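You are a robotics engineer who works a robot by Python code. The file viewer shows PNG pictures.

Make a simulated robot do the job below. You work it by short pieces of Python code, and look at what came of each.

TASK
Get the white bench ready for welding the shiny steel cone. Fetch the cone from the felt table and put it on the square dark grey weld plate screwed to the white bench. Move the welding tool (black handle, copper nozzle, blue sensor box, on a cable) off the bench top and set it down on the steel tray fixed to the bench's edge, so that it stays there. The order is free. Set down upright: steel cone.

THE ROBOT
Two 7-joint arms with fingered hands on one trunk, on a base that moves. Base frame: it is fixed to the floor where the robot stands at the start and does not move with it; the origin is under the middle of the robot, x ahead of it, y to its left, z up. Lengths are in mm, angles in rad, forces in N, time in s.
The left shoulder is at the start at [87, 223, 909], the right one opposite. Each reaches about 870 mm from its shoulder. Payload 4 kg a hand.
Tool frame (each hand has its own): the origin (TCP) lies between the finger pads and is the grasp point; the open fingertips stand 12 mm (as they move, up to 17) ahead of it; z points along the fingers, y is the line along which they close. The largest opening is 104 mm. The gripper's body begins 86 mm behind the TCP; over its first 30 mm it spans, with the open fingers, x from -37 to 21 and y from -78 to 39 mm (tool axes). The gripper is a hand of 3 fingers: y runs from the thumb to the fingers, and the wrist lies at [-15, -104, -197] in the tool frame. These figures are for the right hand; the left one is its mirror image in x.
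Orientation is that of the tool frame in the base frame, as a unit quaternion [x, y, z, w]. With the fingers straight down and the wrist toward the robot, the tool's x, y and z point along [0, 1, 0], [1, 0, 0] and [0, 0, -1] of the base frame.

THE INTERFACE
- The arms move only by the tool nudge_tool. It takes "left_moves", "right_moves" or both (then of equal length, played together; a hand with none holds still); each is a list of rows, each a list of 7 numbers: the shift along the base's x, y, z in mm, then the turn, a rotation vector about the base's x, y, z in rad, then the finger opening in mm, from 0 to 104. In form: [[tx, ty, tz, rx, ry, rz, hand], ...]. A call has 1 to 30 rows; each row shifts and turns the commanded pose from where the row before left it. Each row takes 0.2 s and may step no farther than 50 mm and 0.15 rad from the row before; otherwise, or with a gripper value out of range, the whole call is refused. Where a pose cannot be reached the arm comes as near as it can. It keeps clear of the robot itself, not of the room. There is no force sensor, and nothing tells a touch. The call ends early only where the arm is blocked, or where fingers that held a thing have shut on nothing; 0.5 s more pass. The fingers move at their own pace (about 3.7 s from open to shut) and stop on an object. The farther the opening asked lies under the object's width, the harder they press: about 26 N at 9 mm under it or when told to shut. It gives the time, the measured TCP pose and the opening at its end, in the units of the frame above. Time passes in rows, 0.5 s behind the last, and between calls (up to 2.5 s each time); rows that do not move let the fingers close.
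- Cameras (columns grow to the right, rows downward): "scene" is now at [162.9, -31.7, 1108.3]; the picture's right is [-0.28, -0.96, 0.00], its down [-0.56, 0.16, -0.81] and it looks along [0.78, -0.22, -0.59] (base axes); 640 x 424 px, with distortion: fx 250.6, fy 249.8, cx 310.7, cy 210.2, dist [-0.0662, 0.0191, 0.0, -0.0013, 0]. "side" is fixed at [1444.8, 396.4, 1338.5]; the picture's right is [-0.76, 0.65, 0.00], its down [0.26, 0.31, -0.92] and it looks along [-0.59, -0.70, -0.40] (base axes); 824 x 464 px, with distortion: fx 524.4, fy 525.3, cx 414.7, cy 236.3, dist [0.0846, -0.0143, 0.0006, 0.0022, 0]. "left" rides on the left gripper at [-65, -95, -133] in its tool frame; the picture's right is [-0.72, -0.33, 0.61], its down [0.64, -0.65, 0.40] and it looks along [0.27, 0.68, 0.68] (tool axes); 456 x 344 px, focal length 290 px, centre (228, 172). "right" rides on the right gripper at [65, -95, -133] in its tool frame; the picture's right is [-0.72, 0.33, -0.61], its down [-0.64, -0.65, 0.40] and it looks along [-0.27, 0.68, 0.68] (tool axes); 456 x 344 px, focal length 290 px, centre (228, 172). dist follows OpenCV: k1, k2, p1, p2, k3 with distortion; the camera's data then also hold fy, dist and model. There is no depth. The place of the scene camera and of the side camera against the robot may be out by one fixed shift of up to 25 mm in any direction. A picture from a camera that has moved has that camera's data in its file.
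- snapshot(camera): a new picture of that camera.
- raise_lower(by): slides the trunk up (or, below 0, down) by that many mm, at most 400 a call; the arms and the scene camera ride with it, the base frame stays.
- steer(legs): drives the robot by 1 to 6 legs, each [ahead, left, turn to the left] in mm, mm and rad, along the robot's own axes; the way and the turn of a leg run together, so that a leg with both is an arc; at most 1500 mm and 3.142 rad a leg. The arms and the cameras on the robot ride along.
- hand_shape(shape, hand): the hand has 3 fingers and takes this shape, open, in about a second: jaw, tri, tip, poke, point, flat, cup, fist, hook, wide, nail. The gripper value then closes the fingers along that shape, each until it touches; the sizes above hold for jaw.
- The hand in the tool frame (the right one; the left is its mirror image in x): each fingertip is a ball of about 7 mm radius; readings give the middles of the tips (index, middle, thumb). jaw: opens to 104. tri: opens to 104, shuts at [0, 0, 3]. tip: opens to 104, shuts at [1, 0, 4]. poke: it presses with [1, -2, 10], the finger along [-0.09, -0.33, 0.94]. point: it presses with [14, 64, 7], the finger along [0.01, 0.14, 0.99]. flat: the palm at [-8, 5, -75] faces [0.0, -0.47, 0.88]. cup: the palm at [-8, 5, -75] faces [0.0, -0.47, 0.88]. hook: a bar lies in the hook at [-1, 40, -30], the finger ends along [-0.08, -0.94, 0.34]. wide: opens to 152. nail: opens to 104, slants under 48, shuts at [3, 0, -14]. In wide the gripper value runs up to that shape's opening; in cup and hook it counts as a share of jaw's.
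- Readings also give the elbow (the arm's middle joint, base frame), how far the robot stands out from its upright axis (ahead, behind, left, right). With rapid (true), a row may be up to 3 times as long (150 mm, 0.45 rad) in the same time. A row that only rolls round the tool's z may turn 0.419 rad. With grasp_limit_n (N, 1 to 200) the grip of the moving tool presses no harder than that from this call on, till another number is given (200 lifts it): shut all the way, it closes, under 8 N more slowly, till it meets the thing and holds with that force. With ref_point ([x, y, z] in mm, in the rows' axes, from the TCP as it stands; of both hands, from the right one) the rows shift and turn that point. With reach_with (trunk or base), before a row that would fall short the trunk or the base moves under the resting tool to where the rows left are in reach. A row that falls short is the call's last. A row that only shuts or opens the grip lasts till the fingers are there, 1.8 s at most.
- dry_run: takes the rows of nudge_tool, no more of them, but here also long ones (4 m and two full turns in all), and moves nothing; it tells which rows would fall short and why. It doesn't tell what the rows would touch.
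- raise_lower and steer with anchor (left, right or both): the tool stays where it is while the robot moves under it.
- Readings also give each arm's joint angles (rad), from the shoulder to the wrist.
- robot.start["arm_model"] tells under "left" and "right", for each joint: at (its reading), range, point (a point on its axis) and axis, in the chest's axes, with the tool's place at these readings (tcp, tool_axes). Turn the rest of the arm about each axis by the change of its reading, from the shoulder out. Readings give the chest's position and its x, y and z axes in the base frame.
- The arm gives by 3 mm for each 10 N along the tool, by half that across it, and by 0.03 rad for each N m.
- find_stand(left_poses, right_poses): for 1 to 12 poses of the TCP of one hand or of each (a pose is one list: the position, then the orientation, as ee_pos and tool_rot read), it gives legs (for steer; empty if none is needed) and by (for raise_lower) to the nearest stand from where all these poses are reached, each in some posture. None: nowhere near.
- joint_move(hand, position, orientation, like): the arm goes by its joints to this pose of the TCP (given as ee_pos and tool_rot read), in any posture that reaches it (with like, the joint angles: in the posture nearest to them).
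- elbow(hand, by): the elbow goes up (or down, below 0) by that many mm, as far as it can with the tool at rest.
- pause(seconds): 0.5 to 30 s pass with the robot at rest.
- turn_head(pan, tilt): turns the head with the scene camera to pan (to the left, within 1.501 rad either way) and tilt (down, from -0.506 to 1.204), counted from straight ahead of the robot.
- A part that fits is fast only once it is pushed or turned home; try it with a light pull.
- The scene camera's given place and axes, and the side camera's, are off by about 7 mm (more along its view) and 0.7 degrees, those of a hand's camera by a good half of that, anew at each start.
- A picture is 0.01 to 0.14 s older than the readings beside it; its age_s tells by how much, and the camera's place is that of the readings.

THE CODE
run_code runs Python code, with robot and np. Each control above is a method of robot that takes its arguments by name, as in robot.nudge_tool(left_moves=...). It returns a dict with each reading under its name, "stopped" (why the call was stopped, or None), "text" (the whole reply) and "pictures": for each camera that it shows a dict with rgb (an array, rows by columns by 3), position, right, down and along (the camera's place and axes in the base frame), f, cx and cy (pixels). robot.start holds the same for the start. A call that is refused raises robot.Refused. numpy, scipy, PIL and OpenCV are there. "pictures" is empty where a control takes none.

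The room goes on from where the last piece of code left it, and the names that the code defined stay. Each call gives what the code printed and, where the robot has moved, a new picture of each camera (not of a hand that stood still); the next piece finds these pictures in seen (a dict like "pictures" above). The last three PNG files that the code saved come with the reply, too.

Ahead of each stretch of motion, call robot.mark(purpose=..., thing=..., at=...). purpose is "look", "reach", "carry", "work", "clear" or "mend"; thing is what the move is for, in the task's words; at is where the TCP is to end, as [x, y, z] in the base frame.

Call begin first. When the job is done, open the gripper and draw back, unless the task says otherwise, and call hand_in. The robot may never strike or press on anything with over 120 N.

Request:
begin()

```text
The code runs in /workdir/runs/start0.
t: 0.0
left_ee_pos: [481.4, 153.9, 815.2]
left_tool_rot: [0.707, 0.707, -0.001, 0.0]
left_grip_width: 103.6
left_shape: jaw
left_fingertips: [[-5.7, 57.9, 3.2], [10.8, 58.9, 3.6], [0.3, -59.1, 2.1]]
left_joint angles: [0.929, 0.874, -0.377, 2.318, 0.979, -2.012, 1.1]
left_elbow: [321.6, 423.0, 824.2]
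right_ee_pos: [559.6, -246.1, 794.2]
right_tool_rot: [0.707, 0.707, -0.001, -0.001]
right_grip_width: 103.8
right_shape: jaw
right_fingertips: [[5.9, 58.1, 2.1], [-10.8, 58.5, 4.4], [-0.8, -58.4, 2.5]]
right_joint angles: [0.716, 0.691, -0.047, 2.058, 0.696, -1.976, 0.538]
right_elbow: [300.5, -400.1, 746.0]
trunk travel left (down, up): [-316.0, 624.0]
robot x, y, heading: [5.1, 1.8, 0.003]
stands out: [636.0, 345.0, 500.0, 476.0]
chest position: [3.4, 0.1, 900.6]
chest axes: [[1.0, 0.0, -0.0026], [0.0, 1.0, 0.0001], [0.0026, -0.0001, 1.0]]
head pan, tilt: [-0.279, 0.625]
at 0 s; pictures: scene, right, left, side
```

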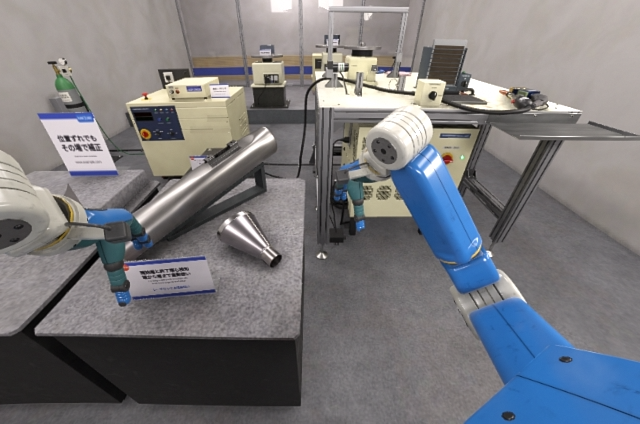

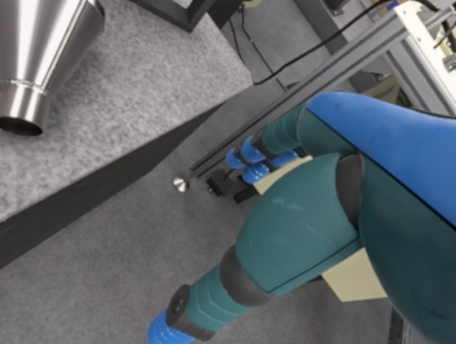

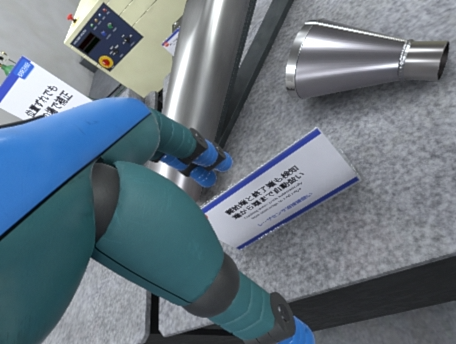

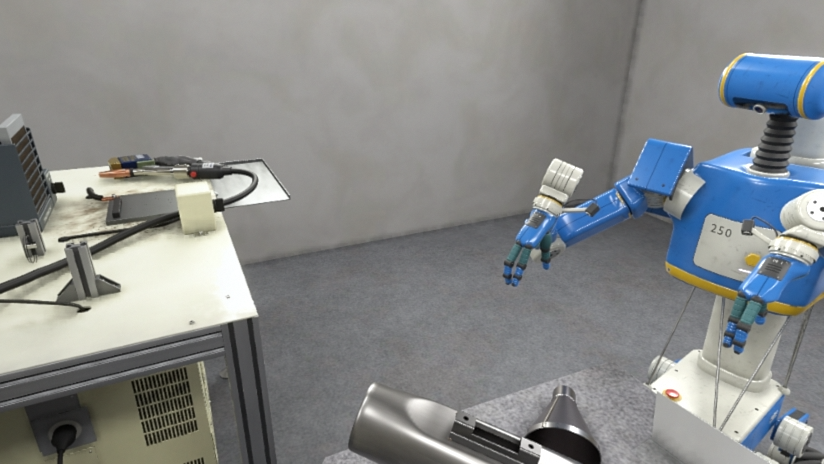

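```python
import cv2, json
from PIL import Image
S=robot.start
print([k for k in S])
for c,p in S['pictures'].items():
    print(c,{k:(v if k!='rgb' else v.shape) for k,v in p.items()})
print(S['arm_model'])
def save(p,name,crop=None,z=2):
    im=p['rgb'] if isinstance(p,dict) else p
    im=np.asarray(im).astype(np.uint8)
    if crop: im=im[crop[1]:crop[3],crop[0]:crop[2]]
    im=cv2.resize(im,None,fx=z,fy=z,interpolation=cv2.INTER_CUBIC)
    Image.fromarray(im).save(name)
save(S['pictures']['scene'],'a.png',(300,10,640,190),4)
save(S['pictures']['side'],'b.png',(0,100,320,340),4)
save(S['pictures']['scene'],'c.png',(100,110,340,340),4)
```

```text
['stopped', 'text', 't', 'left_ee_pos', 'left_tool_rot', 'left_grip_width', 'left_shape', 'left_fingertips', 'left_joint angles', 'left_elbow', 'right_ee_pos', 'right_tool_rot', 'right_grip_width', 'right_shape', 'right_fingertips', 'right_joint angles', 'right_elbow', 'trunk travel left (down, up)', 'robot x, y, heading', 'stands out', 'chest position', 'chest axes', 'head pan, tilt', 'pictures', 'arm_model']
scene {'position': array([ 162.9,  -31.7, 1108.3]), 'right': array([-2.752e-01, -9.614e-01,  6.000e-04]), 'down': array([-0.5644,  0.1611, -0.8096]), 'along': array([ 0.7783, -0.2231, -0.5869]), 'f': 250.6, 'cx': 310.7, 'cy': 210.2, 'fy': 249.8, 'dist': array([-0.0662,  0.0191,  0.    , -0.0013,  0.    ]), 'model': 'radial', 'age_s': 0.022, 'rgb': (424, 640, 3)}
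right {'position': array([ 466.1, -180.4,  926.1]), 'right': array([ 0.3262, -0.7194,  0.6133]), 'down': array([-0.6542, -0.64  , -0.4029]), 'along': array([ 0.6824, -0.2698, -0.6793]), 'f': 289.5, 'cx': 228.0, 'cy': 172.0, 'age_s': 0.038, 'rgb': (344, 456, 3)}
left {'position': array([386.8,  89.5, 947. ]), 'right': array([-0.327 , -0.7184, -0.6141]), 'down': array([-0.6525,  0.6416, -0.4032]), 'along': array([ 0.6836,  0.2688, -0.6786]), 'f': 289.5, 'cx': 228.0, 'cy': 172.0, 'age_s': 0.038, 'rgb': (344, 456, 3)}
side {'position': array([1444.8,  396.4, 1338.5]), 'right': array([-0.7633,  0.646 ,  0.    ]), 'down': array([ 0.2602,  0.3074, -0.9153]), 'along': array([-0.5913, -0.6987, -0.4028]), 'f': 524.4, 'cx': 414.7, 'cy': 236.3, 'fy': 525.3, 'dist': array([ 0.0846, -0.0143,  0.0006,  0.0022,  0.    ]), 'model': 'radial', 'age_s': 0.11, 'rgb': (464, 824, 3)}
{'left': {'at': [0.92921, 0.87493, -0.37699, 2.31745, 0.97948, -2.01219, 1.10008], 'range': [[-1.15192, 2.96706], [-0.40143, 2.56563], [-2.56563, 2.56563], [0.03491, 2.51327], [-2.86234, 2.86234], [-2.00713, 2.00713], [-3.00197, 3.00197]], 'point': [[67.7, 155.1, 1.0], [84.3, 222.7, 9.0], [148.9, 286.8, -21.5], [321.1, 422.0, -77.4], [357.5, 344.4, -13.8], [372.3, 169.1, 114.3], [405.6, 169.1, 70.5]], 'axis': [[0.0008, -0.9554, -0.2954], [0.5965, -0.2367, 0.767], [-0.6732, -0.6679, 0.3174], [0.1869, -0.569, -0.8009], [-0.068, 0.8058, -0.5883], [-0.7095, -0.4536, -0.5393], [-0.6051, 0.0, 0.7961]], 'slides': [False, False, False, False, False, False, False], 'tcp': [477.5, 154.0, -82.5], 'tool_axes': [[-0.0001, 1.0, -0.0001], [1.0, 0.0001, 0.0042], [0.0042, -0.0001, -1.0]]}, 'right': {'at': [0.71576, 0.69115, -0.04643, 2.05739, 0.69586, -1.97501, 0.53739], 'range': [[-1.15192, 2.96706], [-0.40143, 2.56563], [-2.56563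, 2.56563], [0.03491, 2.51327], [-2.86234, 2.86234], [-2.00713, 2.00713], [-3.00197, 3.00197]], 'point': [[67.7, -154.9, 1.1], [81.3, -223.4, 6.0], [139.6, -278.1, -47.0], [298.8, -399.0, -152.6], [365.6, -362.7, -77.8], [450.7, -260.2, 94.3], [483.9, -260.2, 50.5]], 'axis': [[-0.0008, -0.9553, 0.2957], [-0.753, -0.194, -0.6288], [0.6081, -0.5705, -0.5521], [-0.2164, -0.7882, 0.5761], [0.3908, 0.4708, 0.791], [0.4075, -0.859, 0.31], [0.6051, -0.0003, -0.7961]], 'slides': [False, False, False, False, False, False, False], 'tcp': [555.9, -245.2, -102.5], 'tool_axes': [[0.0002, 1.0, -0.0002], [1.0, -0.0001, 0.0041], [0.0041, -0.0002, -1.0]]}}
at 0 s; pictures: a.png, b.png, c.png
```

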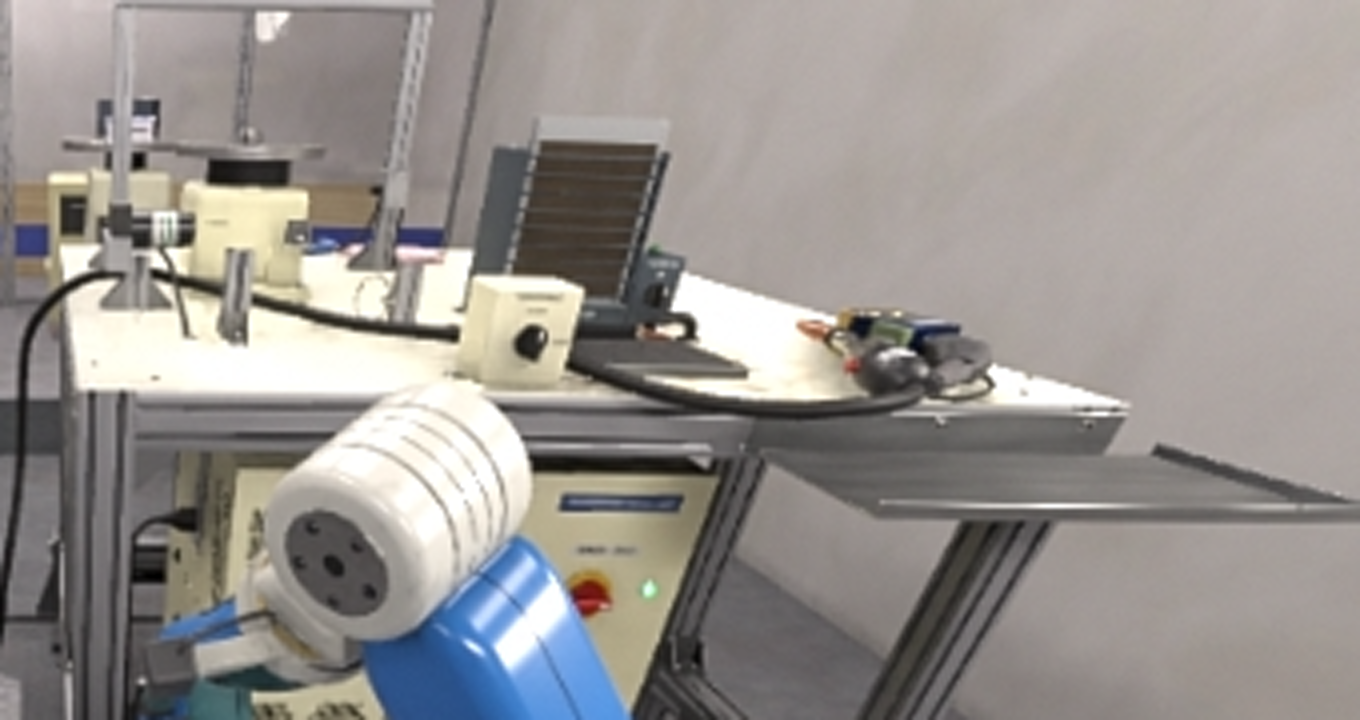

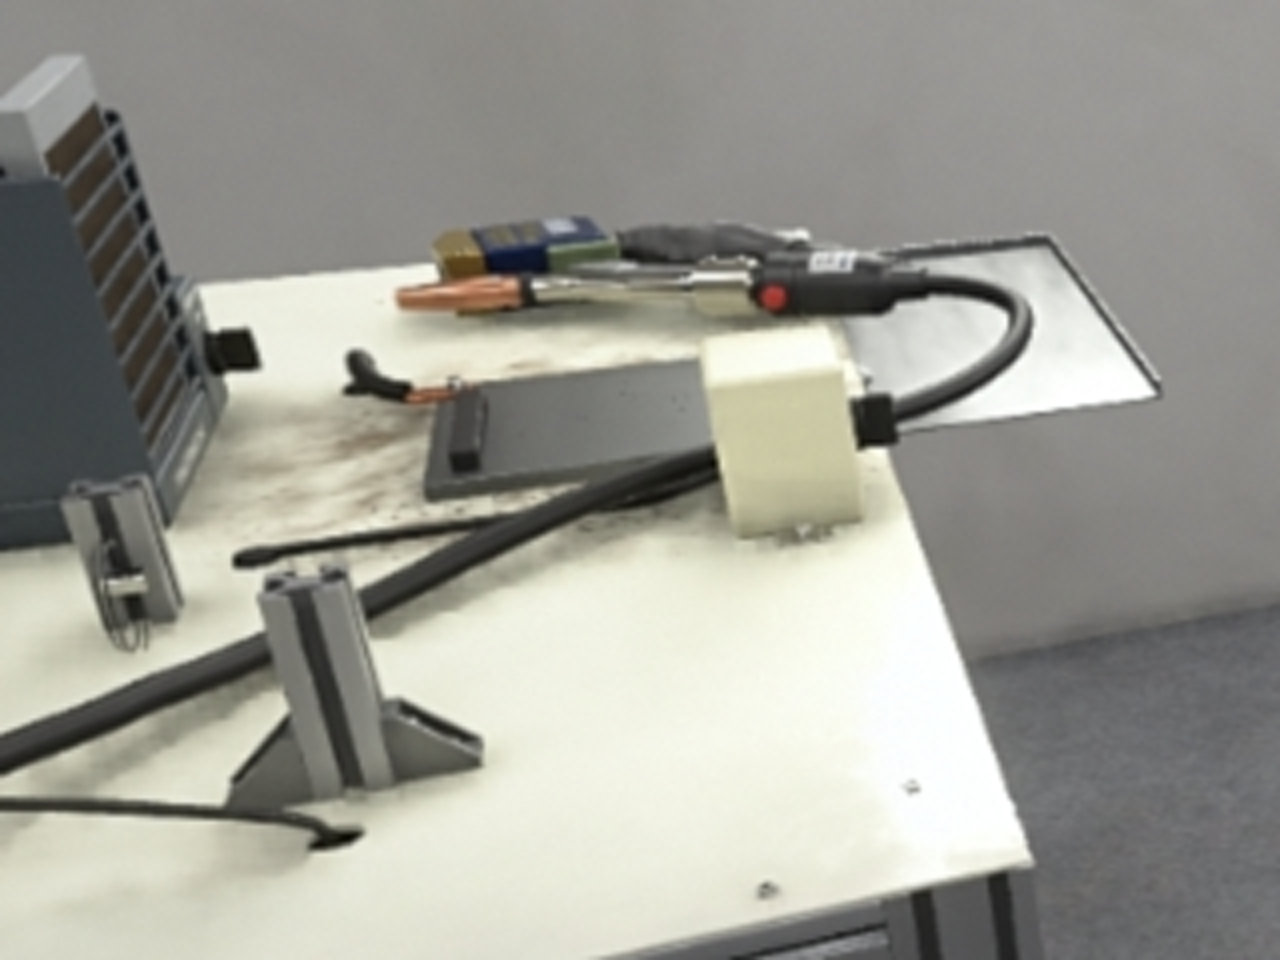

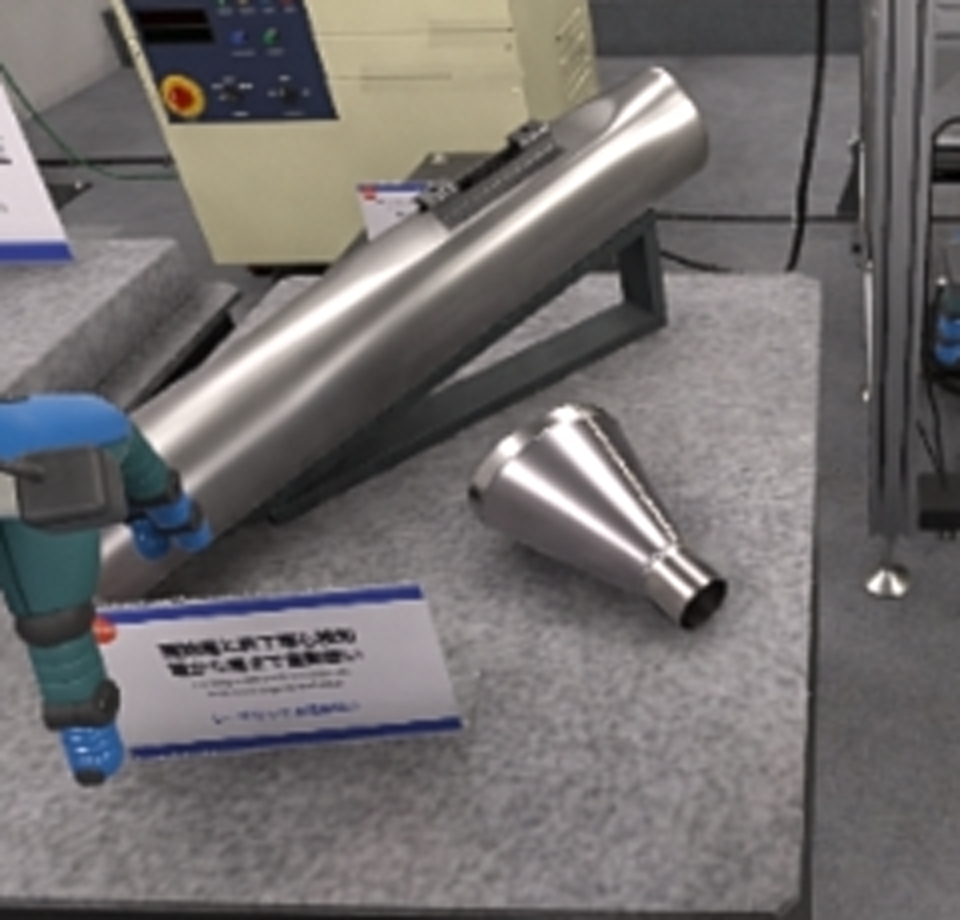

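```python
from scipy.spatial.transform import Rotation as Rot
from scipy.optimize import least_squares
np.set_printoptions(precision=3,suppress=True,linewidth=160)
def KD(p):
    K=np.array([[p['f'],0,p['cx']],[0,p.get('fy',p['f']),p['cy']],[0,0,1.]])
    D=np.array(p.get('dist',np.zeros(5)),float)
    return K,D
def RC(p): return np.array([p['right'],p['down'],p['along']],float)
def ray(p,uv):
    K,D=KD(p)
    x=cv2.undistortPointsIter(np.array([[uv]],float),K,D,None,None,(3,50,1e-9))[0,0]
    d=RC(p).T@np.array([x[0],x[1],1.]); return np.array(p['position'],float),d/np.linalg.norm(d)
def proj(p,X):
    K,D=KD(p); X=np.atleast_2d(np.array(X,float))
    Xc=(X-np.array(p['position']))@RC(p).T
    return cv2.projectPoints(Xc,np.zeros(3),np.zeros(3),K,D)[0][:,0]
def onz(p,uv,z):
    o,d=ray(p,uv); return o+d*(z-o[2])/d[2]
def tri(*obs):
    A=np.zeros((3,3));b=np.zeros(3);rs=[ray(p,uv) for p,uv in obs]
    for o,d in rs:
        M=np.eye(3)-np.outer(d,d);A+=M;b+=M@o
    X=np.linalg.solve(A,b)
    return X,[round(float(np.linalg.norm(np.cross(X-o,d))),1) for o,d in rs]
P0=S['pictures']
save(P0['left'],'a.png',(256,0,456,140),6)
save(P0['right'],'b.png',(0,0,280,240),4)
save(P0['side'],'c.png',(480,344,680,464),6)
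```

```text
at 0 s; pictures: a.png, b.png, c.png
```

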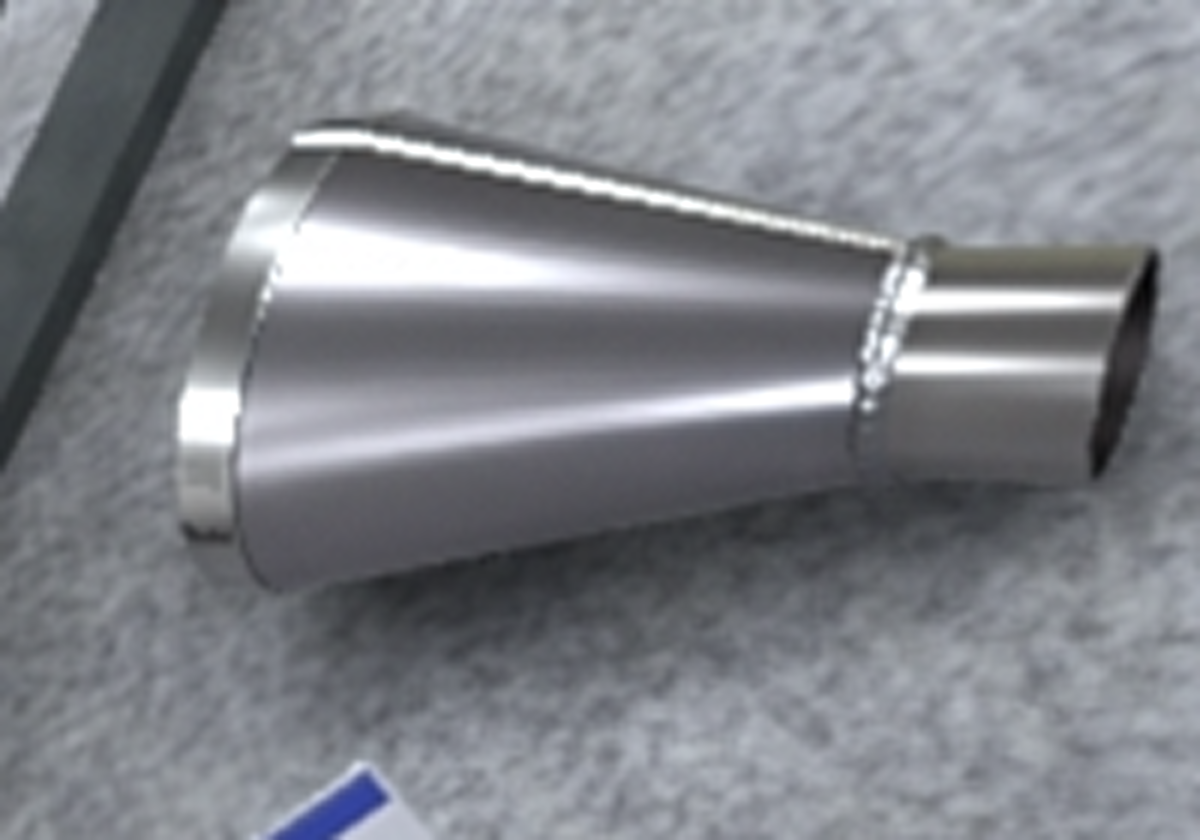

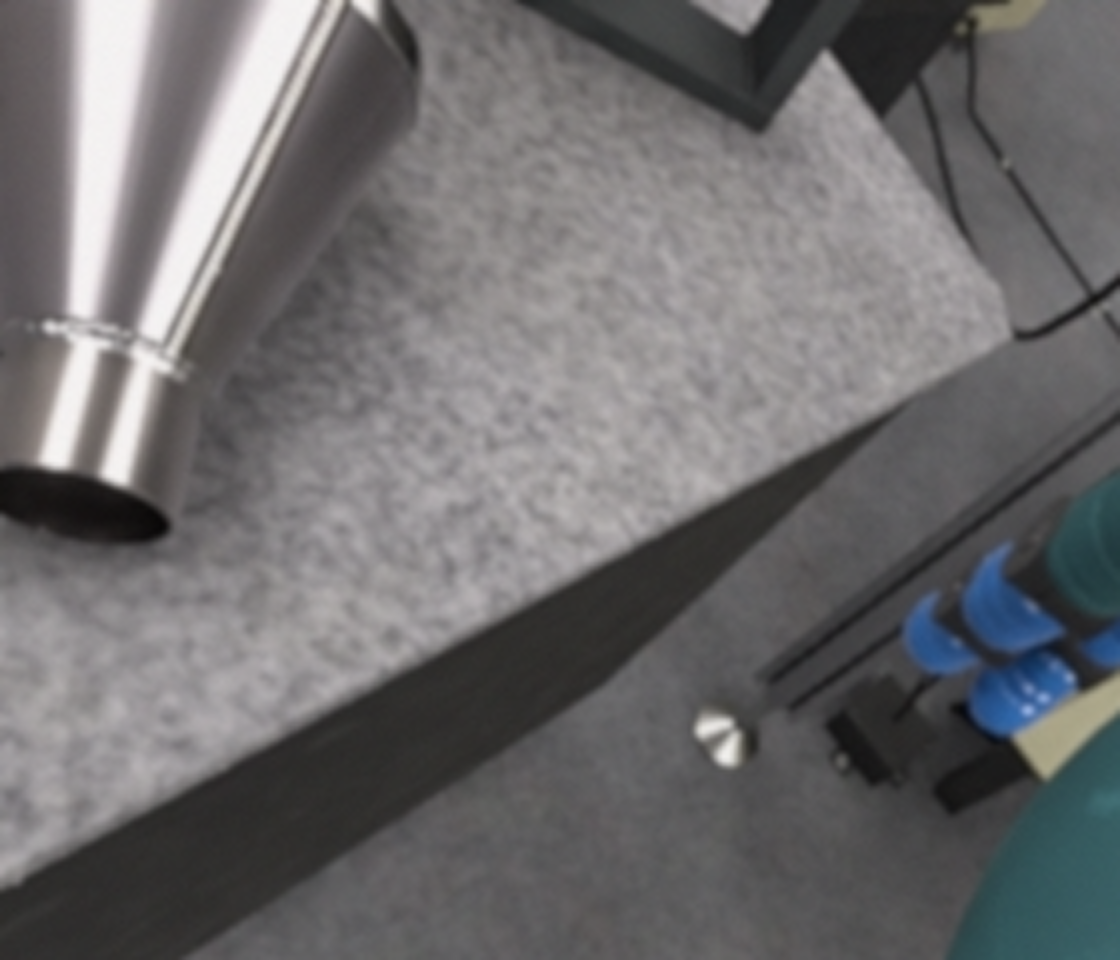

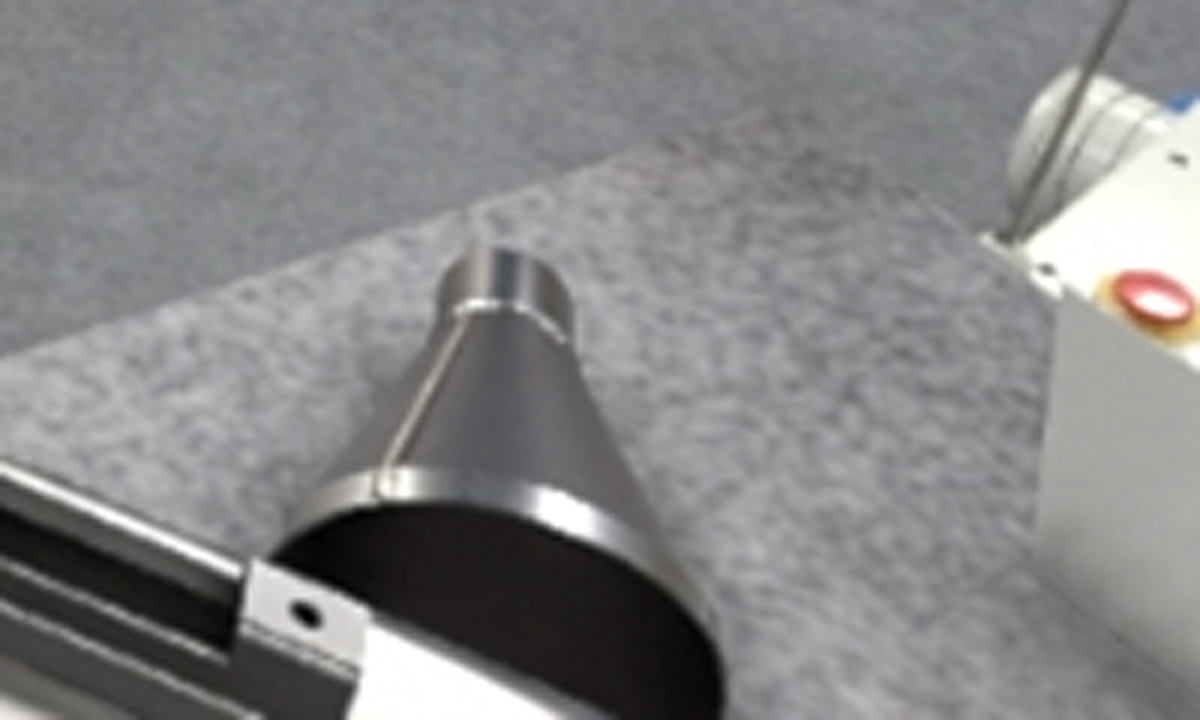

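```python
def U(x,y,x0,y0,z): return ((x+.5)/z-.5+x0,(y+.5)/z-.5+y0)
sc,sd,L0,R0=P0['scene'],P0['side'],P0['left'],P0['right']
cs=lambda x,y:(sc,U(x,y,100,110,4))
cl=lambda x,y:(L0,U(x,y,256,0,6))
cr=lambda x,y:(R0,U(x,y,0,0,4))
cd=lambda x,y:(sd,U(x,y,480,344,6))
print('mouth',tri(cs(703,603),cl(1124,363),cr(78,505)), tri(cl(1124,363),cr(78,505)))
print('seam small',tri(cs(673,546),cl(900,247),cr(168,352),cd(466,315)),tri(cl(900,247),cr(168,352)))
print('seam big',tri(cs(582,408),cl(294,140),cd(383,498)))
print('stand corner',tri(cs(665,325),cr(762,130)))
print('table far corner',tri(cs(820,280),cr(1012,325)))
print('foot',tri(cs(887,583),cr(722,738)))
bs=lambda x,y:(sc,U(x,y,300,10,4))
bd=lambda x,y:(sd,U(x,y,0,100,4))
print('bench corner',tri(bs(76,390),bd(1030,857)))
print('nozzle tip',tri(bs(799,326),bd(397,297)))
print('red button',tri(bs(851,367),bd(771,297)))
print('tray near-left outer',tri(bs(880,513),bd(1160,396)))
print('box bottom front-left',tri(bs(478,385),bd(862,520)))
print('box top front-left',tri(bs(493,287),bd(842,365)))
for z in [600,620,640]:
  print(z,[onz(sc,uv,z) for uv in [(302,335),(35,334),(304,179)]])
print([onz(sc,uv,0) for uv in [(301,405),(137,402),(322,257),(490,262)]])
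```

```text
mouth (array([620.664, -75.887, 621.475]), [8.7, 6.1, 5.3]) (array([620.669, -80.74 , 622.46 ]), [3.3, 3.3])
seam small (array([676.236, -65.496, 622.977]), [9.5, 15.7, 5.2, 7.1]) (array([657.572, -70.171, 646.508]), [1.9, 1.9])
seam big (array([805.51 , -13.77 , 659.747]), [5.0, 10.1, 5.6])
stand corner (array([1060.911,  -96.973,  571.304]), [2.8, 2.8])
table far corner (array([1073.675, -265.984,  591.262]), [2.7, 2.7])
foot (array([1156.987, -383.997,    9.85 ]), [0.6, 0.6])
bench corner (array([1157.267, -350.395,  863.101]), [1.5, 1.5])
nozzle tip (array([ 1179.576, -1312.977,   886.101]), [2.5, 2.5])
red button (array([  977.971, -1156.189,   885.789]), [3.4, 3.4])
tray near-left outer (array([ 769.78 , -981.833,  811.9  ]), [5.0, 5.0])
box bottom front-left (array([1070.796, -757.627,  863.429]), [1.9, 1.9])
box top front-left (array([1070.017, -749.243,  958.116]), [1.0, 1.0])
600 [array([418.315, -86.582, 600.   ]), array([565.836, 459.307, 600.   ]), array([1058.974, -259.357,  600.   ])]
620 [array([408.265, -84.423, 620.   ]), array([549.982, 439.988, 620.   ]), array([1023.716, -250.399,  620.   ])]
640 [array([398.216, -82.263, 640.   ]), array([534.128, 420.668, 640.   ]), array([ 988.458, -241.441,  640.   ])]
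[array([460.223, -80.981,   0.   ]), array([629.42 , 509.948,   0.   ]), array([1152.551, -386.189,    0.   ]), array([  823.017, -1346.171,     0.   ])]
at 0 s; pictures: none, as the robot has not moved
```

```python
def pose(r,h): return np.array(r[h+'_ee_pos'],float),Rot.from_quat(r[h+'_tool_rot'])
def tips(r,h):
    p,R=pose(r,h); return p+R.apply(np.array(r[h+'_fingertips']))
def crop(p,c,z,pts=None,lines=None,col=(255,0,0),gain=None):
    im=np.asarray(p['rgb']).astype(np.uint8)[c[1]:c[3],c[0]:c[2]]
    if gain: im=(255*(im/255.)**gain).astype(np.uint8)
    im=cv2.resize(im,None,fx=z,fy=z,interpolation=cv2.INTER_CUBIC).copy()
    f=lambda X:((proj(p,X)-[c[0],c[1]]+.5)*z-.5)
    if pts is not None:
        for u in f(pts): cv2.circle(im,(int(round(u[0])),int(round(u[1]))),2,col,-1)
    if lines is not None:
        for l in lines: cv2.polylines(im,[np.clip(np.round(f(l)),-1e5,1e5).astype(np.int32)],False,(0,255,0),1,cv2.LINE_AA)
    return im
def hs(*ims):
    H=max(i.shape[0] for i in ims)
    return np.hstack([np.pad(i,((0,H-i.shape[0]),(0,0),(0,0))) for i in ims])
def sv(im,n): Image.fromarray(im).save(n)
T=np.vstack([tips(S,'left'),tips(S,'right')])
sv(hs(crop(sc,(95,220,175,320),8,T),crop(sc,(320,160,390,250),8,T)),'a.png')
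sv(hs(crop(sd,(490,220,570,300),8,T),crop(sd,(710,290,790,370),8,T)),'b.png')
sv(hs(crop(L0,(140,110,380,344),3,T[:3]),crop(R0,(120,110,340,344),3,T[3:])),'c.png')
```

```text
at 0 s; pictures: a.png, b.png, c.png
```

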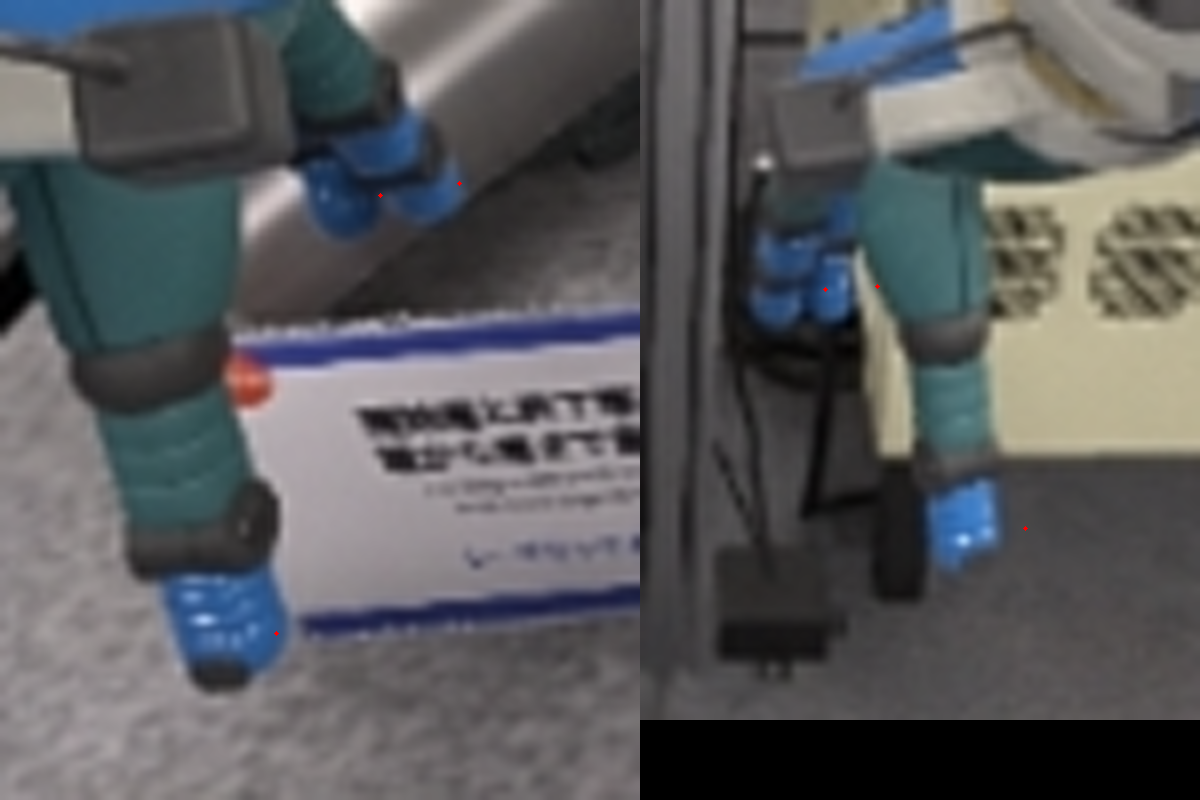

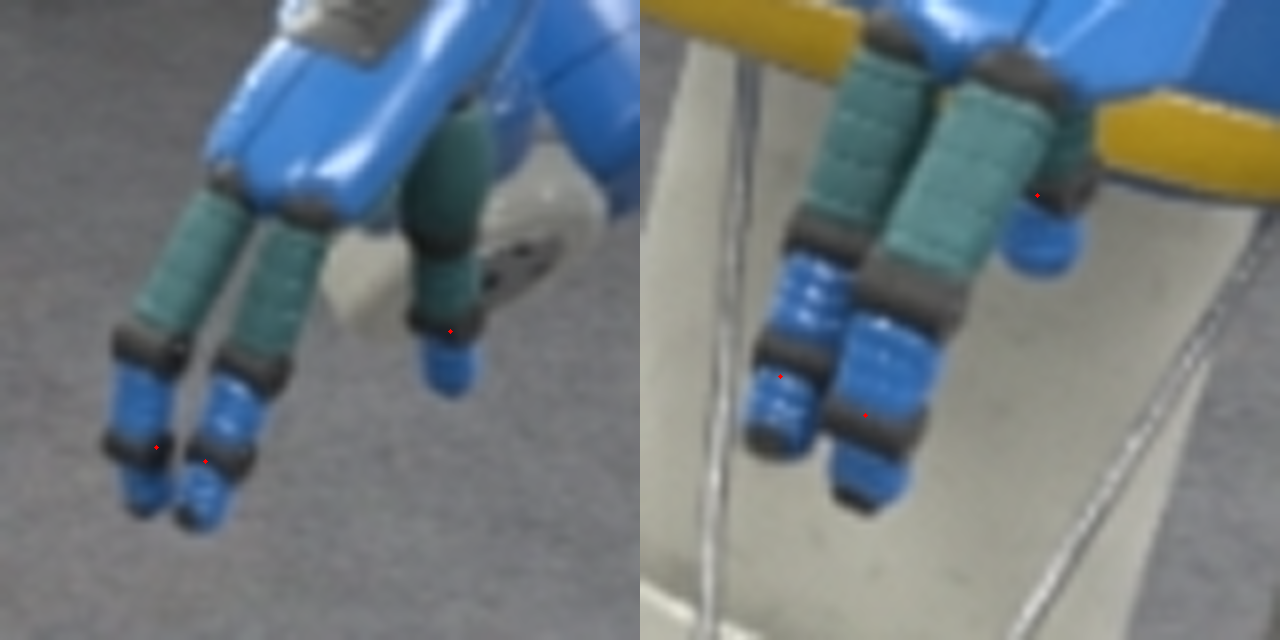

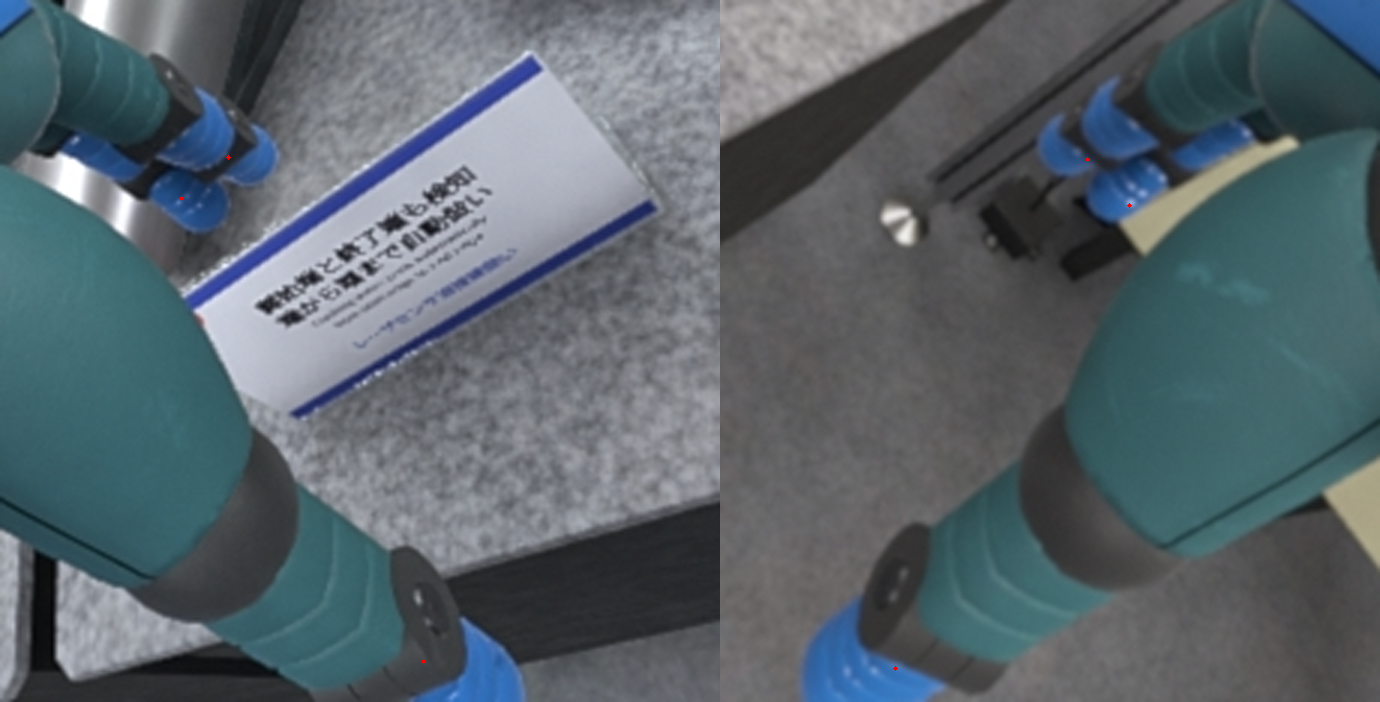

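```python
CAMS=['scene','side','left','right']
def corr(p,e):
    q=dict(p); R=RC(p); u,_,vt=np.linalg.svd(R); R=u@vt
    q['position']=np.array(p['position'])+R.T@e[:3]
    R2=Rot.from_rotvec(e[3:6]).as_matrix()@R
    q['right'],q['down'],q['along']=R2; return q
for c in CAMS: P0[c]['name']=c
GC=[] # (pic, uv, X, sigma)
TL,TR=tips(S,'left'),tips(S,'right')
for X,u in zip(TL,[(428,192),(345,203),(222,640)]): GC.append((sc,U(*u,95,220,8),X,1.0))
for X,u in zip(TR,[(136,305),(188,301),(324,545)]): GC.append((sc,U(*u,320,160,8),X,1.0))
for X,u in zip(TR,[(199,508),(146,494),(449,376)]): GC.append((sd,U(*u,490,220,8),X,1.0))
for X,u in zip(TL,[(138,433),(226,484),(402,248)]): GC.append((sd,U(*u,710,290,8),X,1.0))
for X,u in zip(TL,[(250,160),(203,206)]): GC.append((L0,U(*u,140,110,3),X,1.8))
for X,u in zip(TR,[(346,150),(393,196)]): GC.append((R0,U(*u,120,110,3),X,1.8))
l3=lambda x,y:(L0,U(x,y,140,110,3))
TIE={'sgTR':[cs(417,587),l3(530,53)],'sgBR':[cs(461,726),l3(657,208)],'sgBL':[cs(135,758),l3(295,418)],
'seamS':[cs(673,546),cl(900,247),cr(168,352),cd(466,315)],'seamB':[cs(572,406),cl(294,140),cd(383,498)],
'stand':[cs(665,325),cr(762,130)],'foot':[cs(887,583),cr(722,738)],'estop':[cs(182,97),(L0,(106,62))],
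'bcorner':[bs(76,390),bd(1030,857)],'noz':[bs(799,326),bd(397,297)],'btn':[bs(851,367),bd(771,297)],
'trayNL':[bs(880,513),bd(1160,396)],'boxB':[bs(478,385),bd(862,520)],'boxT':[bs(493,287),bd(842,365)]}
def basis(a):
    u=np.cross(a,[0,1,0.] if abs(a[2])>.9 else [0,0,1.]);u/=np.linalg.norm(u);return u,np.cross(a,u)
def circ(c,a,r,n=72):
    u,v=basis(a);t=np.linspace(0,2*np.pi,n+1);return c+r*(np.outer(np.cos(t),u)+np.outer(np.sin(t),v))
def rings(B,a,d):
    R,r,h1,h2,h3=d
    return [circ(B,a,R),circ(B+a*h1,a,R),circ(B+a*h2,a,r),circ(B+a*h3,a,r)]
def ax(yaw,pit): return np.array([np.cos(yaw)*np.cos(pit),np.sin(yaw)*np.cos(pit),np.sin(pit)])
from scipy.spatial import ConvexHull
def sdist(P2,uv):
    h=ConvexHull(P2);return (np.atleast_2d(uv)@h.equations[:,:2].T+h.equations[:,2]).max(1)
SIL=[ # (picker, rings, pts)
(cl,(1,2),[(500,140),(650,176),(800,213),(330,583),(480,556),(650,522),(800,492)]),
(cl,(2,3),[(980,247),(1100,247),(920,479),(1040,482)]),
(cl,(0,),[(292,142),(240,213),(203,320),(180,410),(178,510)]),
(cl,(1,),[(335,160),(298,225),(262,320),(240,430),(240,540)]),
(cl,(3,),[(1152,248),(1158,290),(1133,405),(1098,478),(1092,430),(1120,305)]),
(cl,(2,),[(905,275),(880,340),(865,420)]),
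(cr,(1,2),[(400,145),(320,250),(240,355)]),(cr,(2,3),[(198,440),(187,495)]),
(cr,(3,),[(20,467),(90,475),(150,500),(170,525),(120,543),(50,533),(5,510)]),
(cr,(2,),[(60,326),(120,338)]),(cr,(1,),[(355,10),(400,55)]),
(cd,(1,2),[(420,358),(350,447),(595,390),(650,515)]),(cd,(3,),[(440,290),(470,255),(505,247),(550,262)]),
(cd,(0,),[(280,550),(340,512),(430,499),(550,528),(660,590),(722,670)]),
(cs,(1,2),[(520,543),(620,588),(620,440),(660,510)]),(cs,(0,),[(470,490),(490,448),(530,418),(565,404)]),
(cs,(3,),[(722,579),(725,598),(690,627),(681,615),(700,587)])]
def fit0():
    names=list(TIE)
    x0=np.r_[np.zeros(24),800,20,660,np.radians(210),-0.2,70,26,15,170,210,np.concatenate([tri(*TIE[n])[0] for n in names])]
    def res(x,v=False):
        E={c:x[6*i:6*i+6] for i,c in enumerate(CAMS)}; C={c:corr(P0[c],E[c]) for c in CAMS}
        r=[]
        for c in CAMS:
            s=(12,0.01) if c in('scene','side') else (3.5,0.006)
            r+=[E[c][:3]/s[0],E[c][3:]/s[1]]
        for p,uv,X,s in GC: r.append((proj(C[p['name']],X)[0]-uv)/s)
        for i,n in enumerate(names):
            for p,uv in TIE[n]: r.append((proj(C[p['name']],x[34+3*i:37+3*i])[0]-uv)/0.7)
        rg=rings(x[24:27],ax(*x[27:29]),x[29:34])
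        for f,ids,pts in SIL:
            p=f(0,0)[0];r.append(sdist(proj(C[p['name']],np.vstack([rg[i] for i in ids])),[f(*u)[1] for u in pts])/0.8)
        if v: print([np.round(a,1).tolist() for a in r])
        return np.concatenate(r)
    xs=np.r_[np.tile([1,1,1,.002,.002,.002],4),1,1,1,.01,.01,np.ones(len(x0)-29)]
    s=least_squares(res,x0,x_scale=xs,loss='soft_l1',f_scale=1.5,max_nfev=60)
    res(s.x,True);x=s.x
    return {c:x[6*i:6*i+6] for i,c in enumerate(CAMS)},x[24:34],{n:x[34+3*i:37+3*i] for i,n in enumerate(names)}
E,CN,PT=fit0()
print(E);print(CN,np.degrees(CN[3:5]));print(PT)
C0={c:corr(P0[c],E[c]) for c in CAMS}
rg=rings(CN[:3],ax(*CN[3:5]),CN[5:]);print([r[:,2].min() for r in rg])
sv(hs(crop(C0['left'],(256,0,456,140),4,lines=rg),crop(C0['right'],(0,0,140,150),4,lines=rg)),'a.png')
sv(hs(crop(C0['scene'],(200,195,300,285),6,lines=rg),crop(C0['side'],(510,370,620,464),6,lines=rg)),'b.png')
```

```text
[[1.3, -0.3, -0.6], [-0.0, 0.3, -0.0], [0.6, -0.6, 0.2], [-0.6, 0.4, -0.1], [-0.7, 0.1, 1.9], [-0.7, 2.2, -1.6], [1.2, 0.2, 0.6], [0.7, 0.1, 1.0], [-1.1, 0.6], [-0.4, 0.7], [0.8, -0.2], [-0.1, -0.1], [-0.2, 0.0], [-0.2, -0.4], [0.0, 0.4], [0.5, 0.3], [-0.4, 0.4], [0.2, 0.4], [-0.1, -0.9], [-0.2, 0.5], [-0.2, -0.2], [-0.4, -0.8], [0.7, 0.3], [-0.1, 0.5], [0.2, -0.8], [0.1, 0.3], [-0.3, 0.5], [0.0, -0.3], [-1.5, 0.2], [0.6, -0.6], [0.1, -1.1], [0.6, 2.1], [1.5, -0.3], [1.6, -0.4], [-0.1, -0.2], [-0.2, 0.9], [-0.7, -0.8], [-0.0, -0.1], [-0.0, 0.0], [-0.2, -0.1], [0.1, 0.1], [-0.3, -0.1], [0.2, -0.1], [0.1, -0.1], [0.0, 0.1], [0.2, -0.5], [0.0, 0.4], [0.0, -0.0], [0.0, 0.0], [-0.4, 0.9], [-0.1, -1.0], [-0.2, 0.3], [-0.0, -0.2], [0.1, -0.3], [0.0, 0.2], [-3.0, -1.5, -0.2, 1.3, 1.4, 0.8, 0.3], [0.4, 0.4, -0.4, -1.5], [18.1, 4.6, -3.8, -5.7, 1.2], [14.2, 4.6, -3.0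, -3.5, 5.3], [0.7, 0.1, 1.1, -0.1, -0.2, 1.5], [0.1, 0.2, -0.2], [5.3, 2.7, 0.1], [-0.1, 0.3], [-0.5, 0.5, -0.0, -2.3, -0.3, 0.6, -1.2], [0.1, -0.0], [-16.1, -0.3], [-0.6, -2.4, 0.7, -2.6], [0.0, 0.1, 0.6, 1.0], [-0.7, 1.1, 1.2, 0.0, 0.3, -1.6], [1.3, 0.4, -0.9, -1.1], [-0.0, -10.0, -8.3, -0.6], [0.3, 0.7, -1.2, -0.9, 0.2]]
{'scene': array([15.753, -3.808, -7.343, -0.   ,  0.003, -0.   ]), 'side': array([ 7.112, -6.722,  2.219, -0.006,  0.004, -0.001]), 'left': array([-2.595,  0.18 ,  6.576, -0.004,  0.013, -0.01 ]), 'right': array([4.362, 0.818, 2.223, 0.004, 0.001, 0.006])}
[840.822  49.795 646.384   3.7    -0.176  75.777  22.778  19.18  207.886 247.604] [211.987 -10.098]
{'sgTR': array([603.855,  80.897, 699.185]), 'sgBR': array([589.621,  82.533, 585.247]), 'sgBL': array([628.099, 289.366, 573.778]), 'seamS': array([672.631, -68.799, 629.763]), 'seamB': array([800.849, -13.489, 669.439]), 'stand': array([1029.707, -106.658,  590.756]), 'foot': array([1126.221, -384.032,   45.806]), 'estop': array([2308.941,  677.055,  492.78 ]), 'bcorner': array([1147.826, -360.703,  870.53 ]), 'noz': array([ 1174.666, -1325.627,   896.412]), 'btn': array([  971.365, -1167.842,   895.585]), 'trayNL': array([ 761.458, -992.481,  821.552]), 'boxB': array([1062.65 , -768.395,  871.766]), 'boxT': array([1061.86 , -760.274,  967.07 ])}
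[np.float64(571.7811358719704), np.float64(568.4181287847503), np.float64(587.5081866837376), np.float64(580.544064681743)]
at 0 s; pictures: a.png, b.png
```

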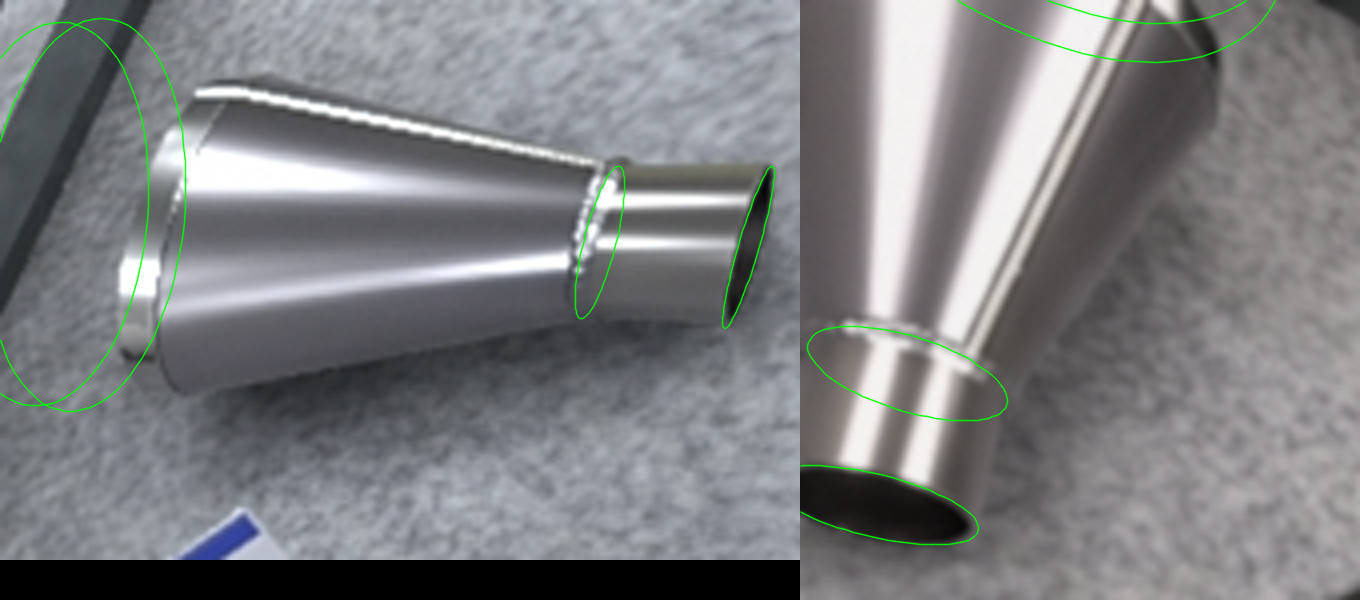

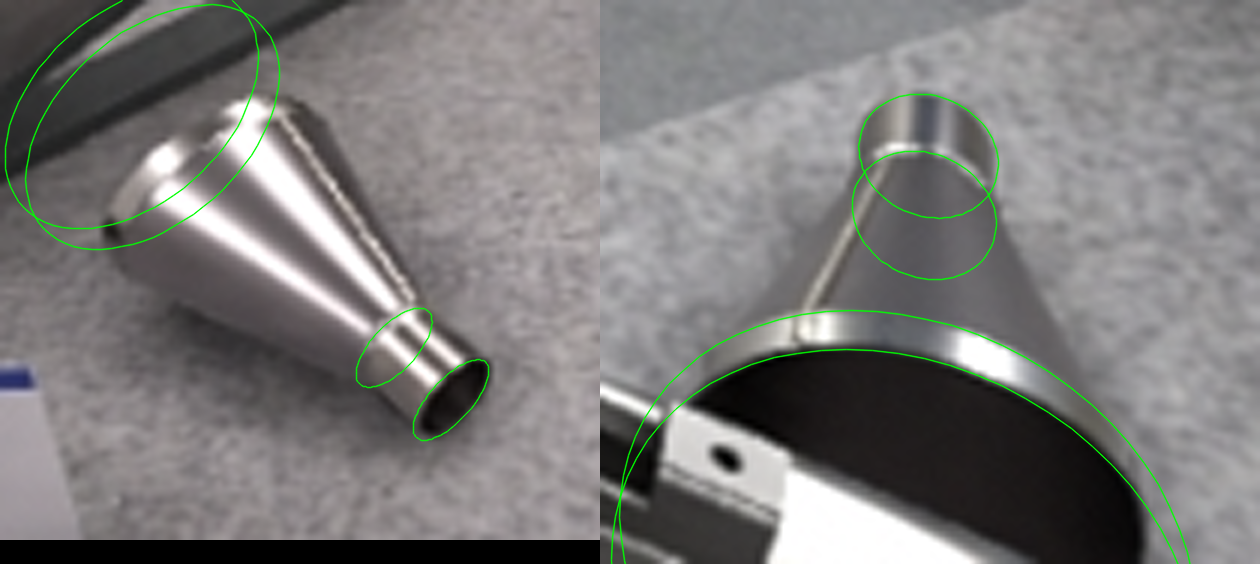

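```python
TIE['seamB'][0]=(sc,U(272,100,200,195,6))
def fit0():
    names=list(TIE)
    x0=np.r_[np.concatenate([E[c] for c in CAMS]),790,15,645,np.radians(211),-0.2,62,23,13,150,190,np.concatenate([PT[n] for n in names])]
    def res(x,v=False):
        E={c:x[6*i:6*i+6] for i,c in enumerate(CAMS)}; C={c:corr(P0[c],E[c]) for c in CAMS}
        r=[]
        for c in CAMS:
            s=(12,0.01) if c in('scene','side') else (3.5,0.006)
            r+=[E[c][:3]/s[0],E[c][3:]/s[1]]
        for p,uv,X,s in GC: r.append((proj(C[p['name']],X)[0]-uv)/s)
        Q={n:x[34+3*i:37+3*i] for i,n in enumerate(names)}
        for n in names:
            for p,uv in TIE[n]: r.append((proj(C[p['name']],Q[n])[0]-uv)/0.7)
        rg=rings(x[24:27],ax(*x[27:29]),x[29:34])
        for f,ids,pts in SIL:
            p=f(0,0)[0];r.append(sdist(proj(C[p['name']],np.vstack([rg[i] for i in ids])),[f(*u)[1] for u in pts])/0.8)
        zt=rg[3][:,2].min()
        r.append(np.array([(rg[1][:,2].min()-zt)/1,(Q['stand'][2]-zt)/2,(Q['sgBR'][2]-Q['sgBL'][2])/1,(Q['sgBR'][2]-zt-2)/3,(Q['foot'][2]-12)/6]))
        if v: print([np.round(a,1).tolist() for a in r])
        return np.concatenate(r)
    xs=np.r_[np.tile([1,1,1,.002,.002,.002],4),1,1,1,.01,.01,np.ones(len(x0)-29)]
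    s=least_squares(res,x0,x_scale=xs,loss='soft_l1',f_scale=1.5,max_nfev=60)
    res(s.x,True);x=s.x
    return {c:x[6*i:6*i+6] for i,c in enumerate(CAMS)},x[24:34],{n:x[34+3*i:37+3*i] for i,n in enumerate(names)}
E,CN,PT=fit0()
print(E);print(CN,np.degrees(CN[3:5]));print(PT)
C0={c:corr(P0[c],E[c]) for c in CAMS}
rg=rings(CN[:3],ax(*CN[3:5]),CN[5:]);print([r[:,2].min() for r in rg])
sv(hs(crop(C0['left'],(256,0,456,140),4,lines=rg),crop(C0['right'],(0,0,140,150),4,lines=rg)),'a.png')
sv(hs(crop(C0['scene'],(200,195,300,285),6,lines=rg),crop(C0['side'],(510,370,620,464),6,lines=rg)),'b.png')
sv(crop(C0['side'],(560,40,824,464),3),'c.png')
```

```text
[[1.5, -0.2, -0.6], [-0.3, 0.8, -0.2], [0.1, -0.9, 0.5], [-0.2, -0.2, -0.2], [-0.7, -0.1, 1.6], [-0.1, 2.5, -1.6], [1.3, 0.6, 0.4], [-0.2, -0.2, 1.2], [-0.8, 0.6], [0.0, 0.8], [1.0, -0.5], [0.0, -0.1], [-0.0, 0.1], [-0.1, -0.5], [-0.2, 0.2], [0.3, 0.2], [-0.8, -0.0], [0.7, 0.4], [0.5, -0.9], [-0.1, 0.3], [-0.1, -0.3], [-0.2, -0.9], [0.4, 0.2], [-0.5, 0.4], [0.1, -0.6], [0.1, 0.3], [0.2, 1.0], [-0.2, -0.3], [-1.3, -0.1], [0.6, -0.4], [0.4, -0.8], [0.4, 1.7], [1.4, -0.3], [2.1, -0.3], [-2.5, -0.0], [0.5, -0.1], [-0.3, -0.0], [-0.9, -0.1], [0.1, 0.4], [-0.0, 0.4], [0.2, -0.1], [0.4, 0.1], [-0.3, 0.2], [0.3, -0.4], [0.1, 0.2], [0.2, -0.6], [0.0, 0.4], [0.0, -0.0], [0.0, 0.0], [-0.4, 1.0], [-0.2, -1.0], [-0.1, 0.3], [-0.0, -0.2], [0.1, -0.2], [0.0, 0.2], [0.2, 0.8, 1.2, -0.5, -0.6, -0.3, -0.1], [0.7, 0.0, 0.3, -0.3], [-2.9, -4.1, -3.3, 0.2, 4.1], [-1.9, -1.8, 0.1, 3.3, 7.8], [-0.2, -0.6, -0.4, -0.8, -0.7, 0.1], [-0.3, -0.3, -0.1], [2.8, 0.8, -0.9], [0.1, 0.7], [-1.6, -0.8, -0.7, -2.0, -1.4, -0.6, -1.8], [0.8, 0.4], [-1.5, 3.4], [0.6, 0.5, 2.1, 0.7], [0.2, 0.0, 0.5, 0.9], [3.5, -0.6, -3.9, -4.7, 0.4, 6.5], [-0.2, 0.0, -0.4, -0.9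], [2.6, 1.0, -1.0, -0.5], [0.3, 0.0, -1.8, -0.6, 0.0], [-14.8, 0.2, 0.0, 0.2, 0.1]]
{'scene': array([18.315, -2.732, -7.384, -0.003,  0.008, -0.002]), 'side': array([  1.327, -10.687,   6.497,  -0.002,  -0.002,  -0.002]), 'left': array([-2.353, -0.449,  5.522, -0.001,  0.015, -0.01 ]), 'right': array([ 4.44 ,  2.166,  1.253, -0.001, -0.001,  0.007])}
[789.631  16.395 626.063   3.693  -0.12   57.048  22.365  21.149 144.735 184.359] [211.58   -6.898]
{'sgTR': array([601.901,  81.19 , 701.194]), 'sgBR': array([589.608,  83.096, 584.46 ]), 'sgBL': array([620.213, 284.806, 584.434]), 'seamS': array([672.571, -68.367, 630.05 ]), 'seamB': array([801.134, -13.896, 669.272]), 'stand': array([1048.452, -102.993,  582.087]), 'foot': array([1158.308, -390.364,   12.381]), 'estop': array([2457.259,  731.593,  457.404]), 'bcorner': array([1147.085, -359.231,  872.884]), 'noz': array([ 1168.644, -1312.256,   896.551]), 'btn': array([  967.571, -1157.726,   895.23 ]), 'trayNL': array([ 759.456, -984.834,  821.37 ]), 'boxB': array([1060.038, -763.618,  872.55 ]), 'boxT': array([1059.127, -755.984,  967.21 ])}
[np.float64(569.4276254675934), np.float64(566.88744746389), np.float64(586.4753914751179), np.float64(581.7160716549339)]
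at 0 s; pictures: a.png, b.png, c.png
```

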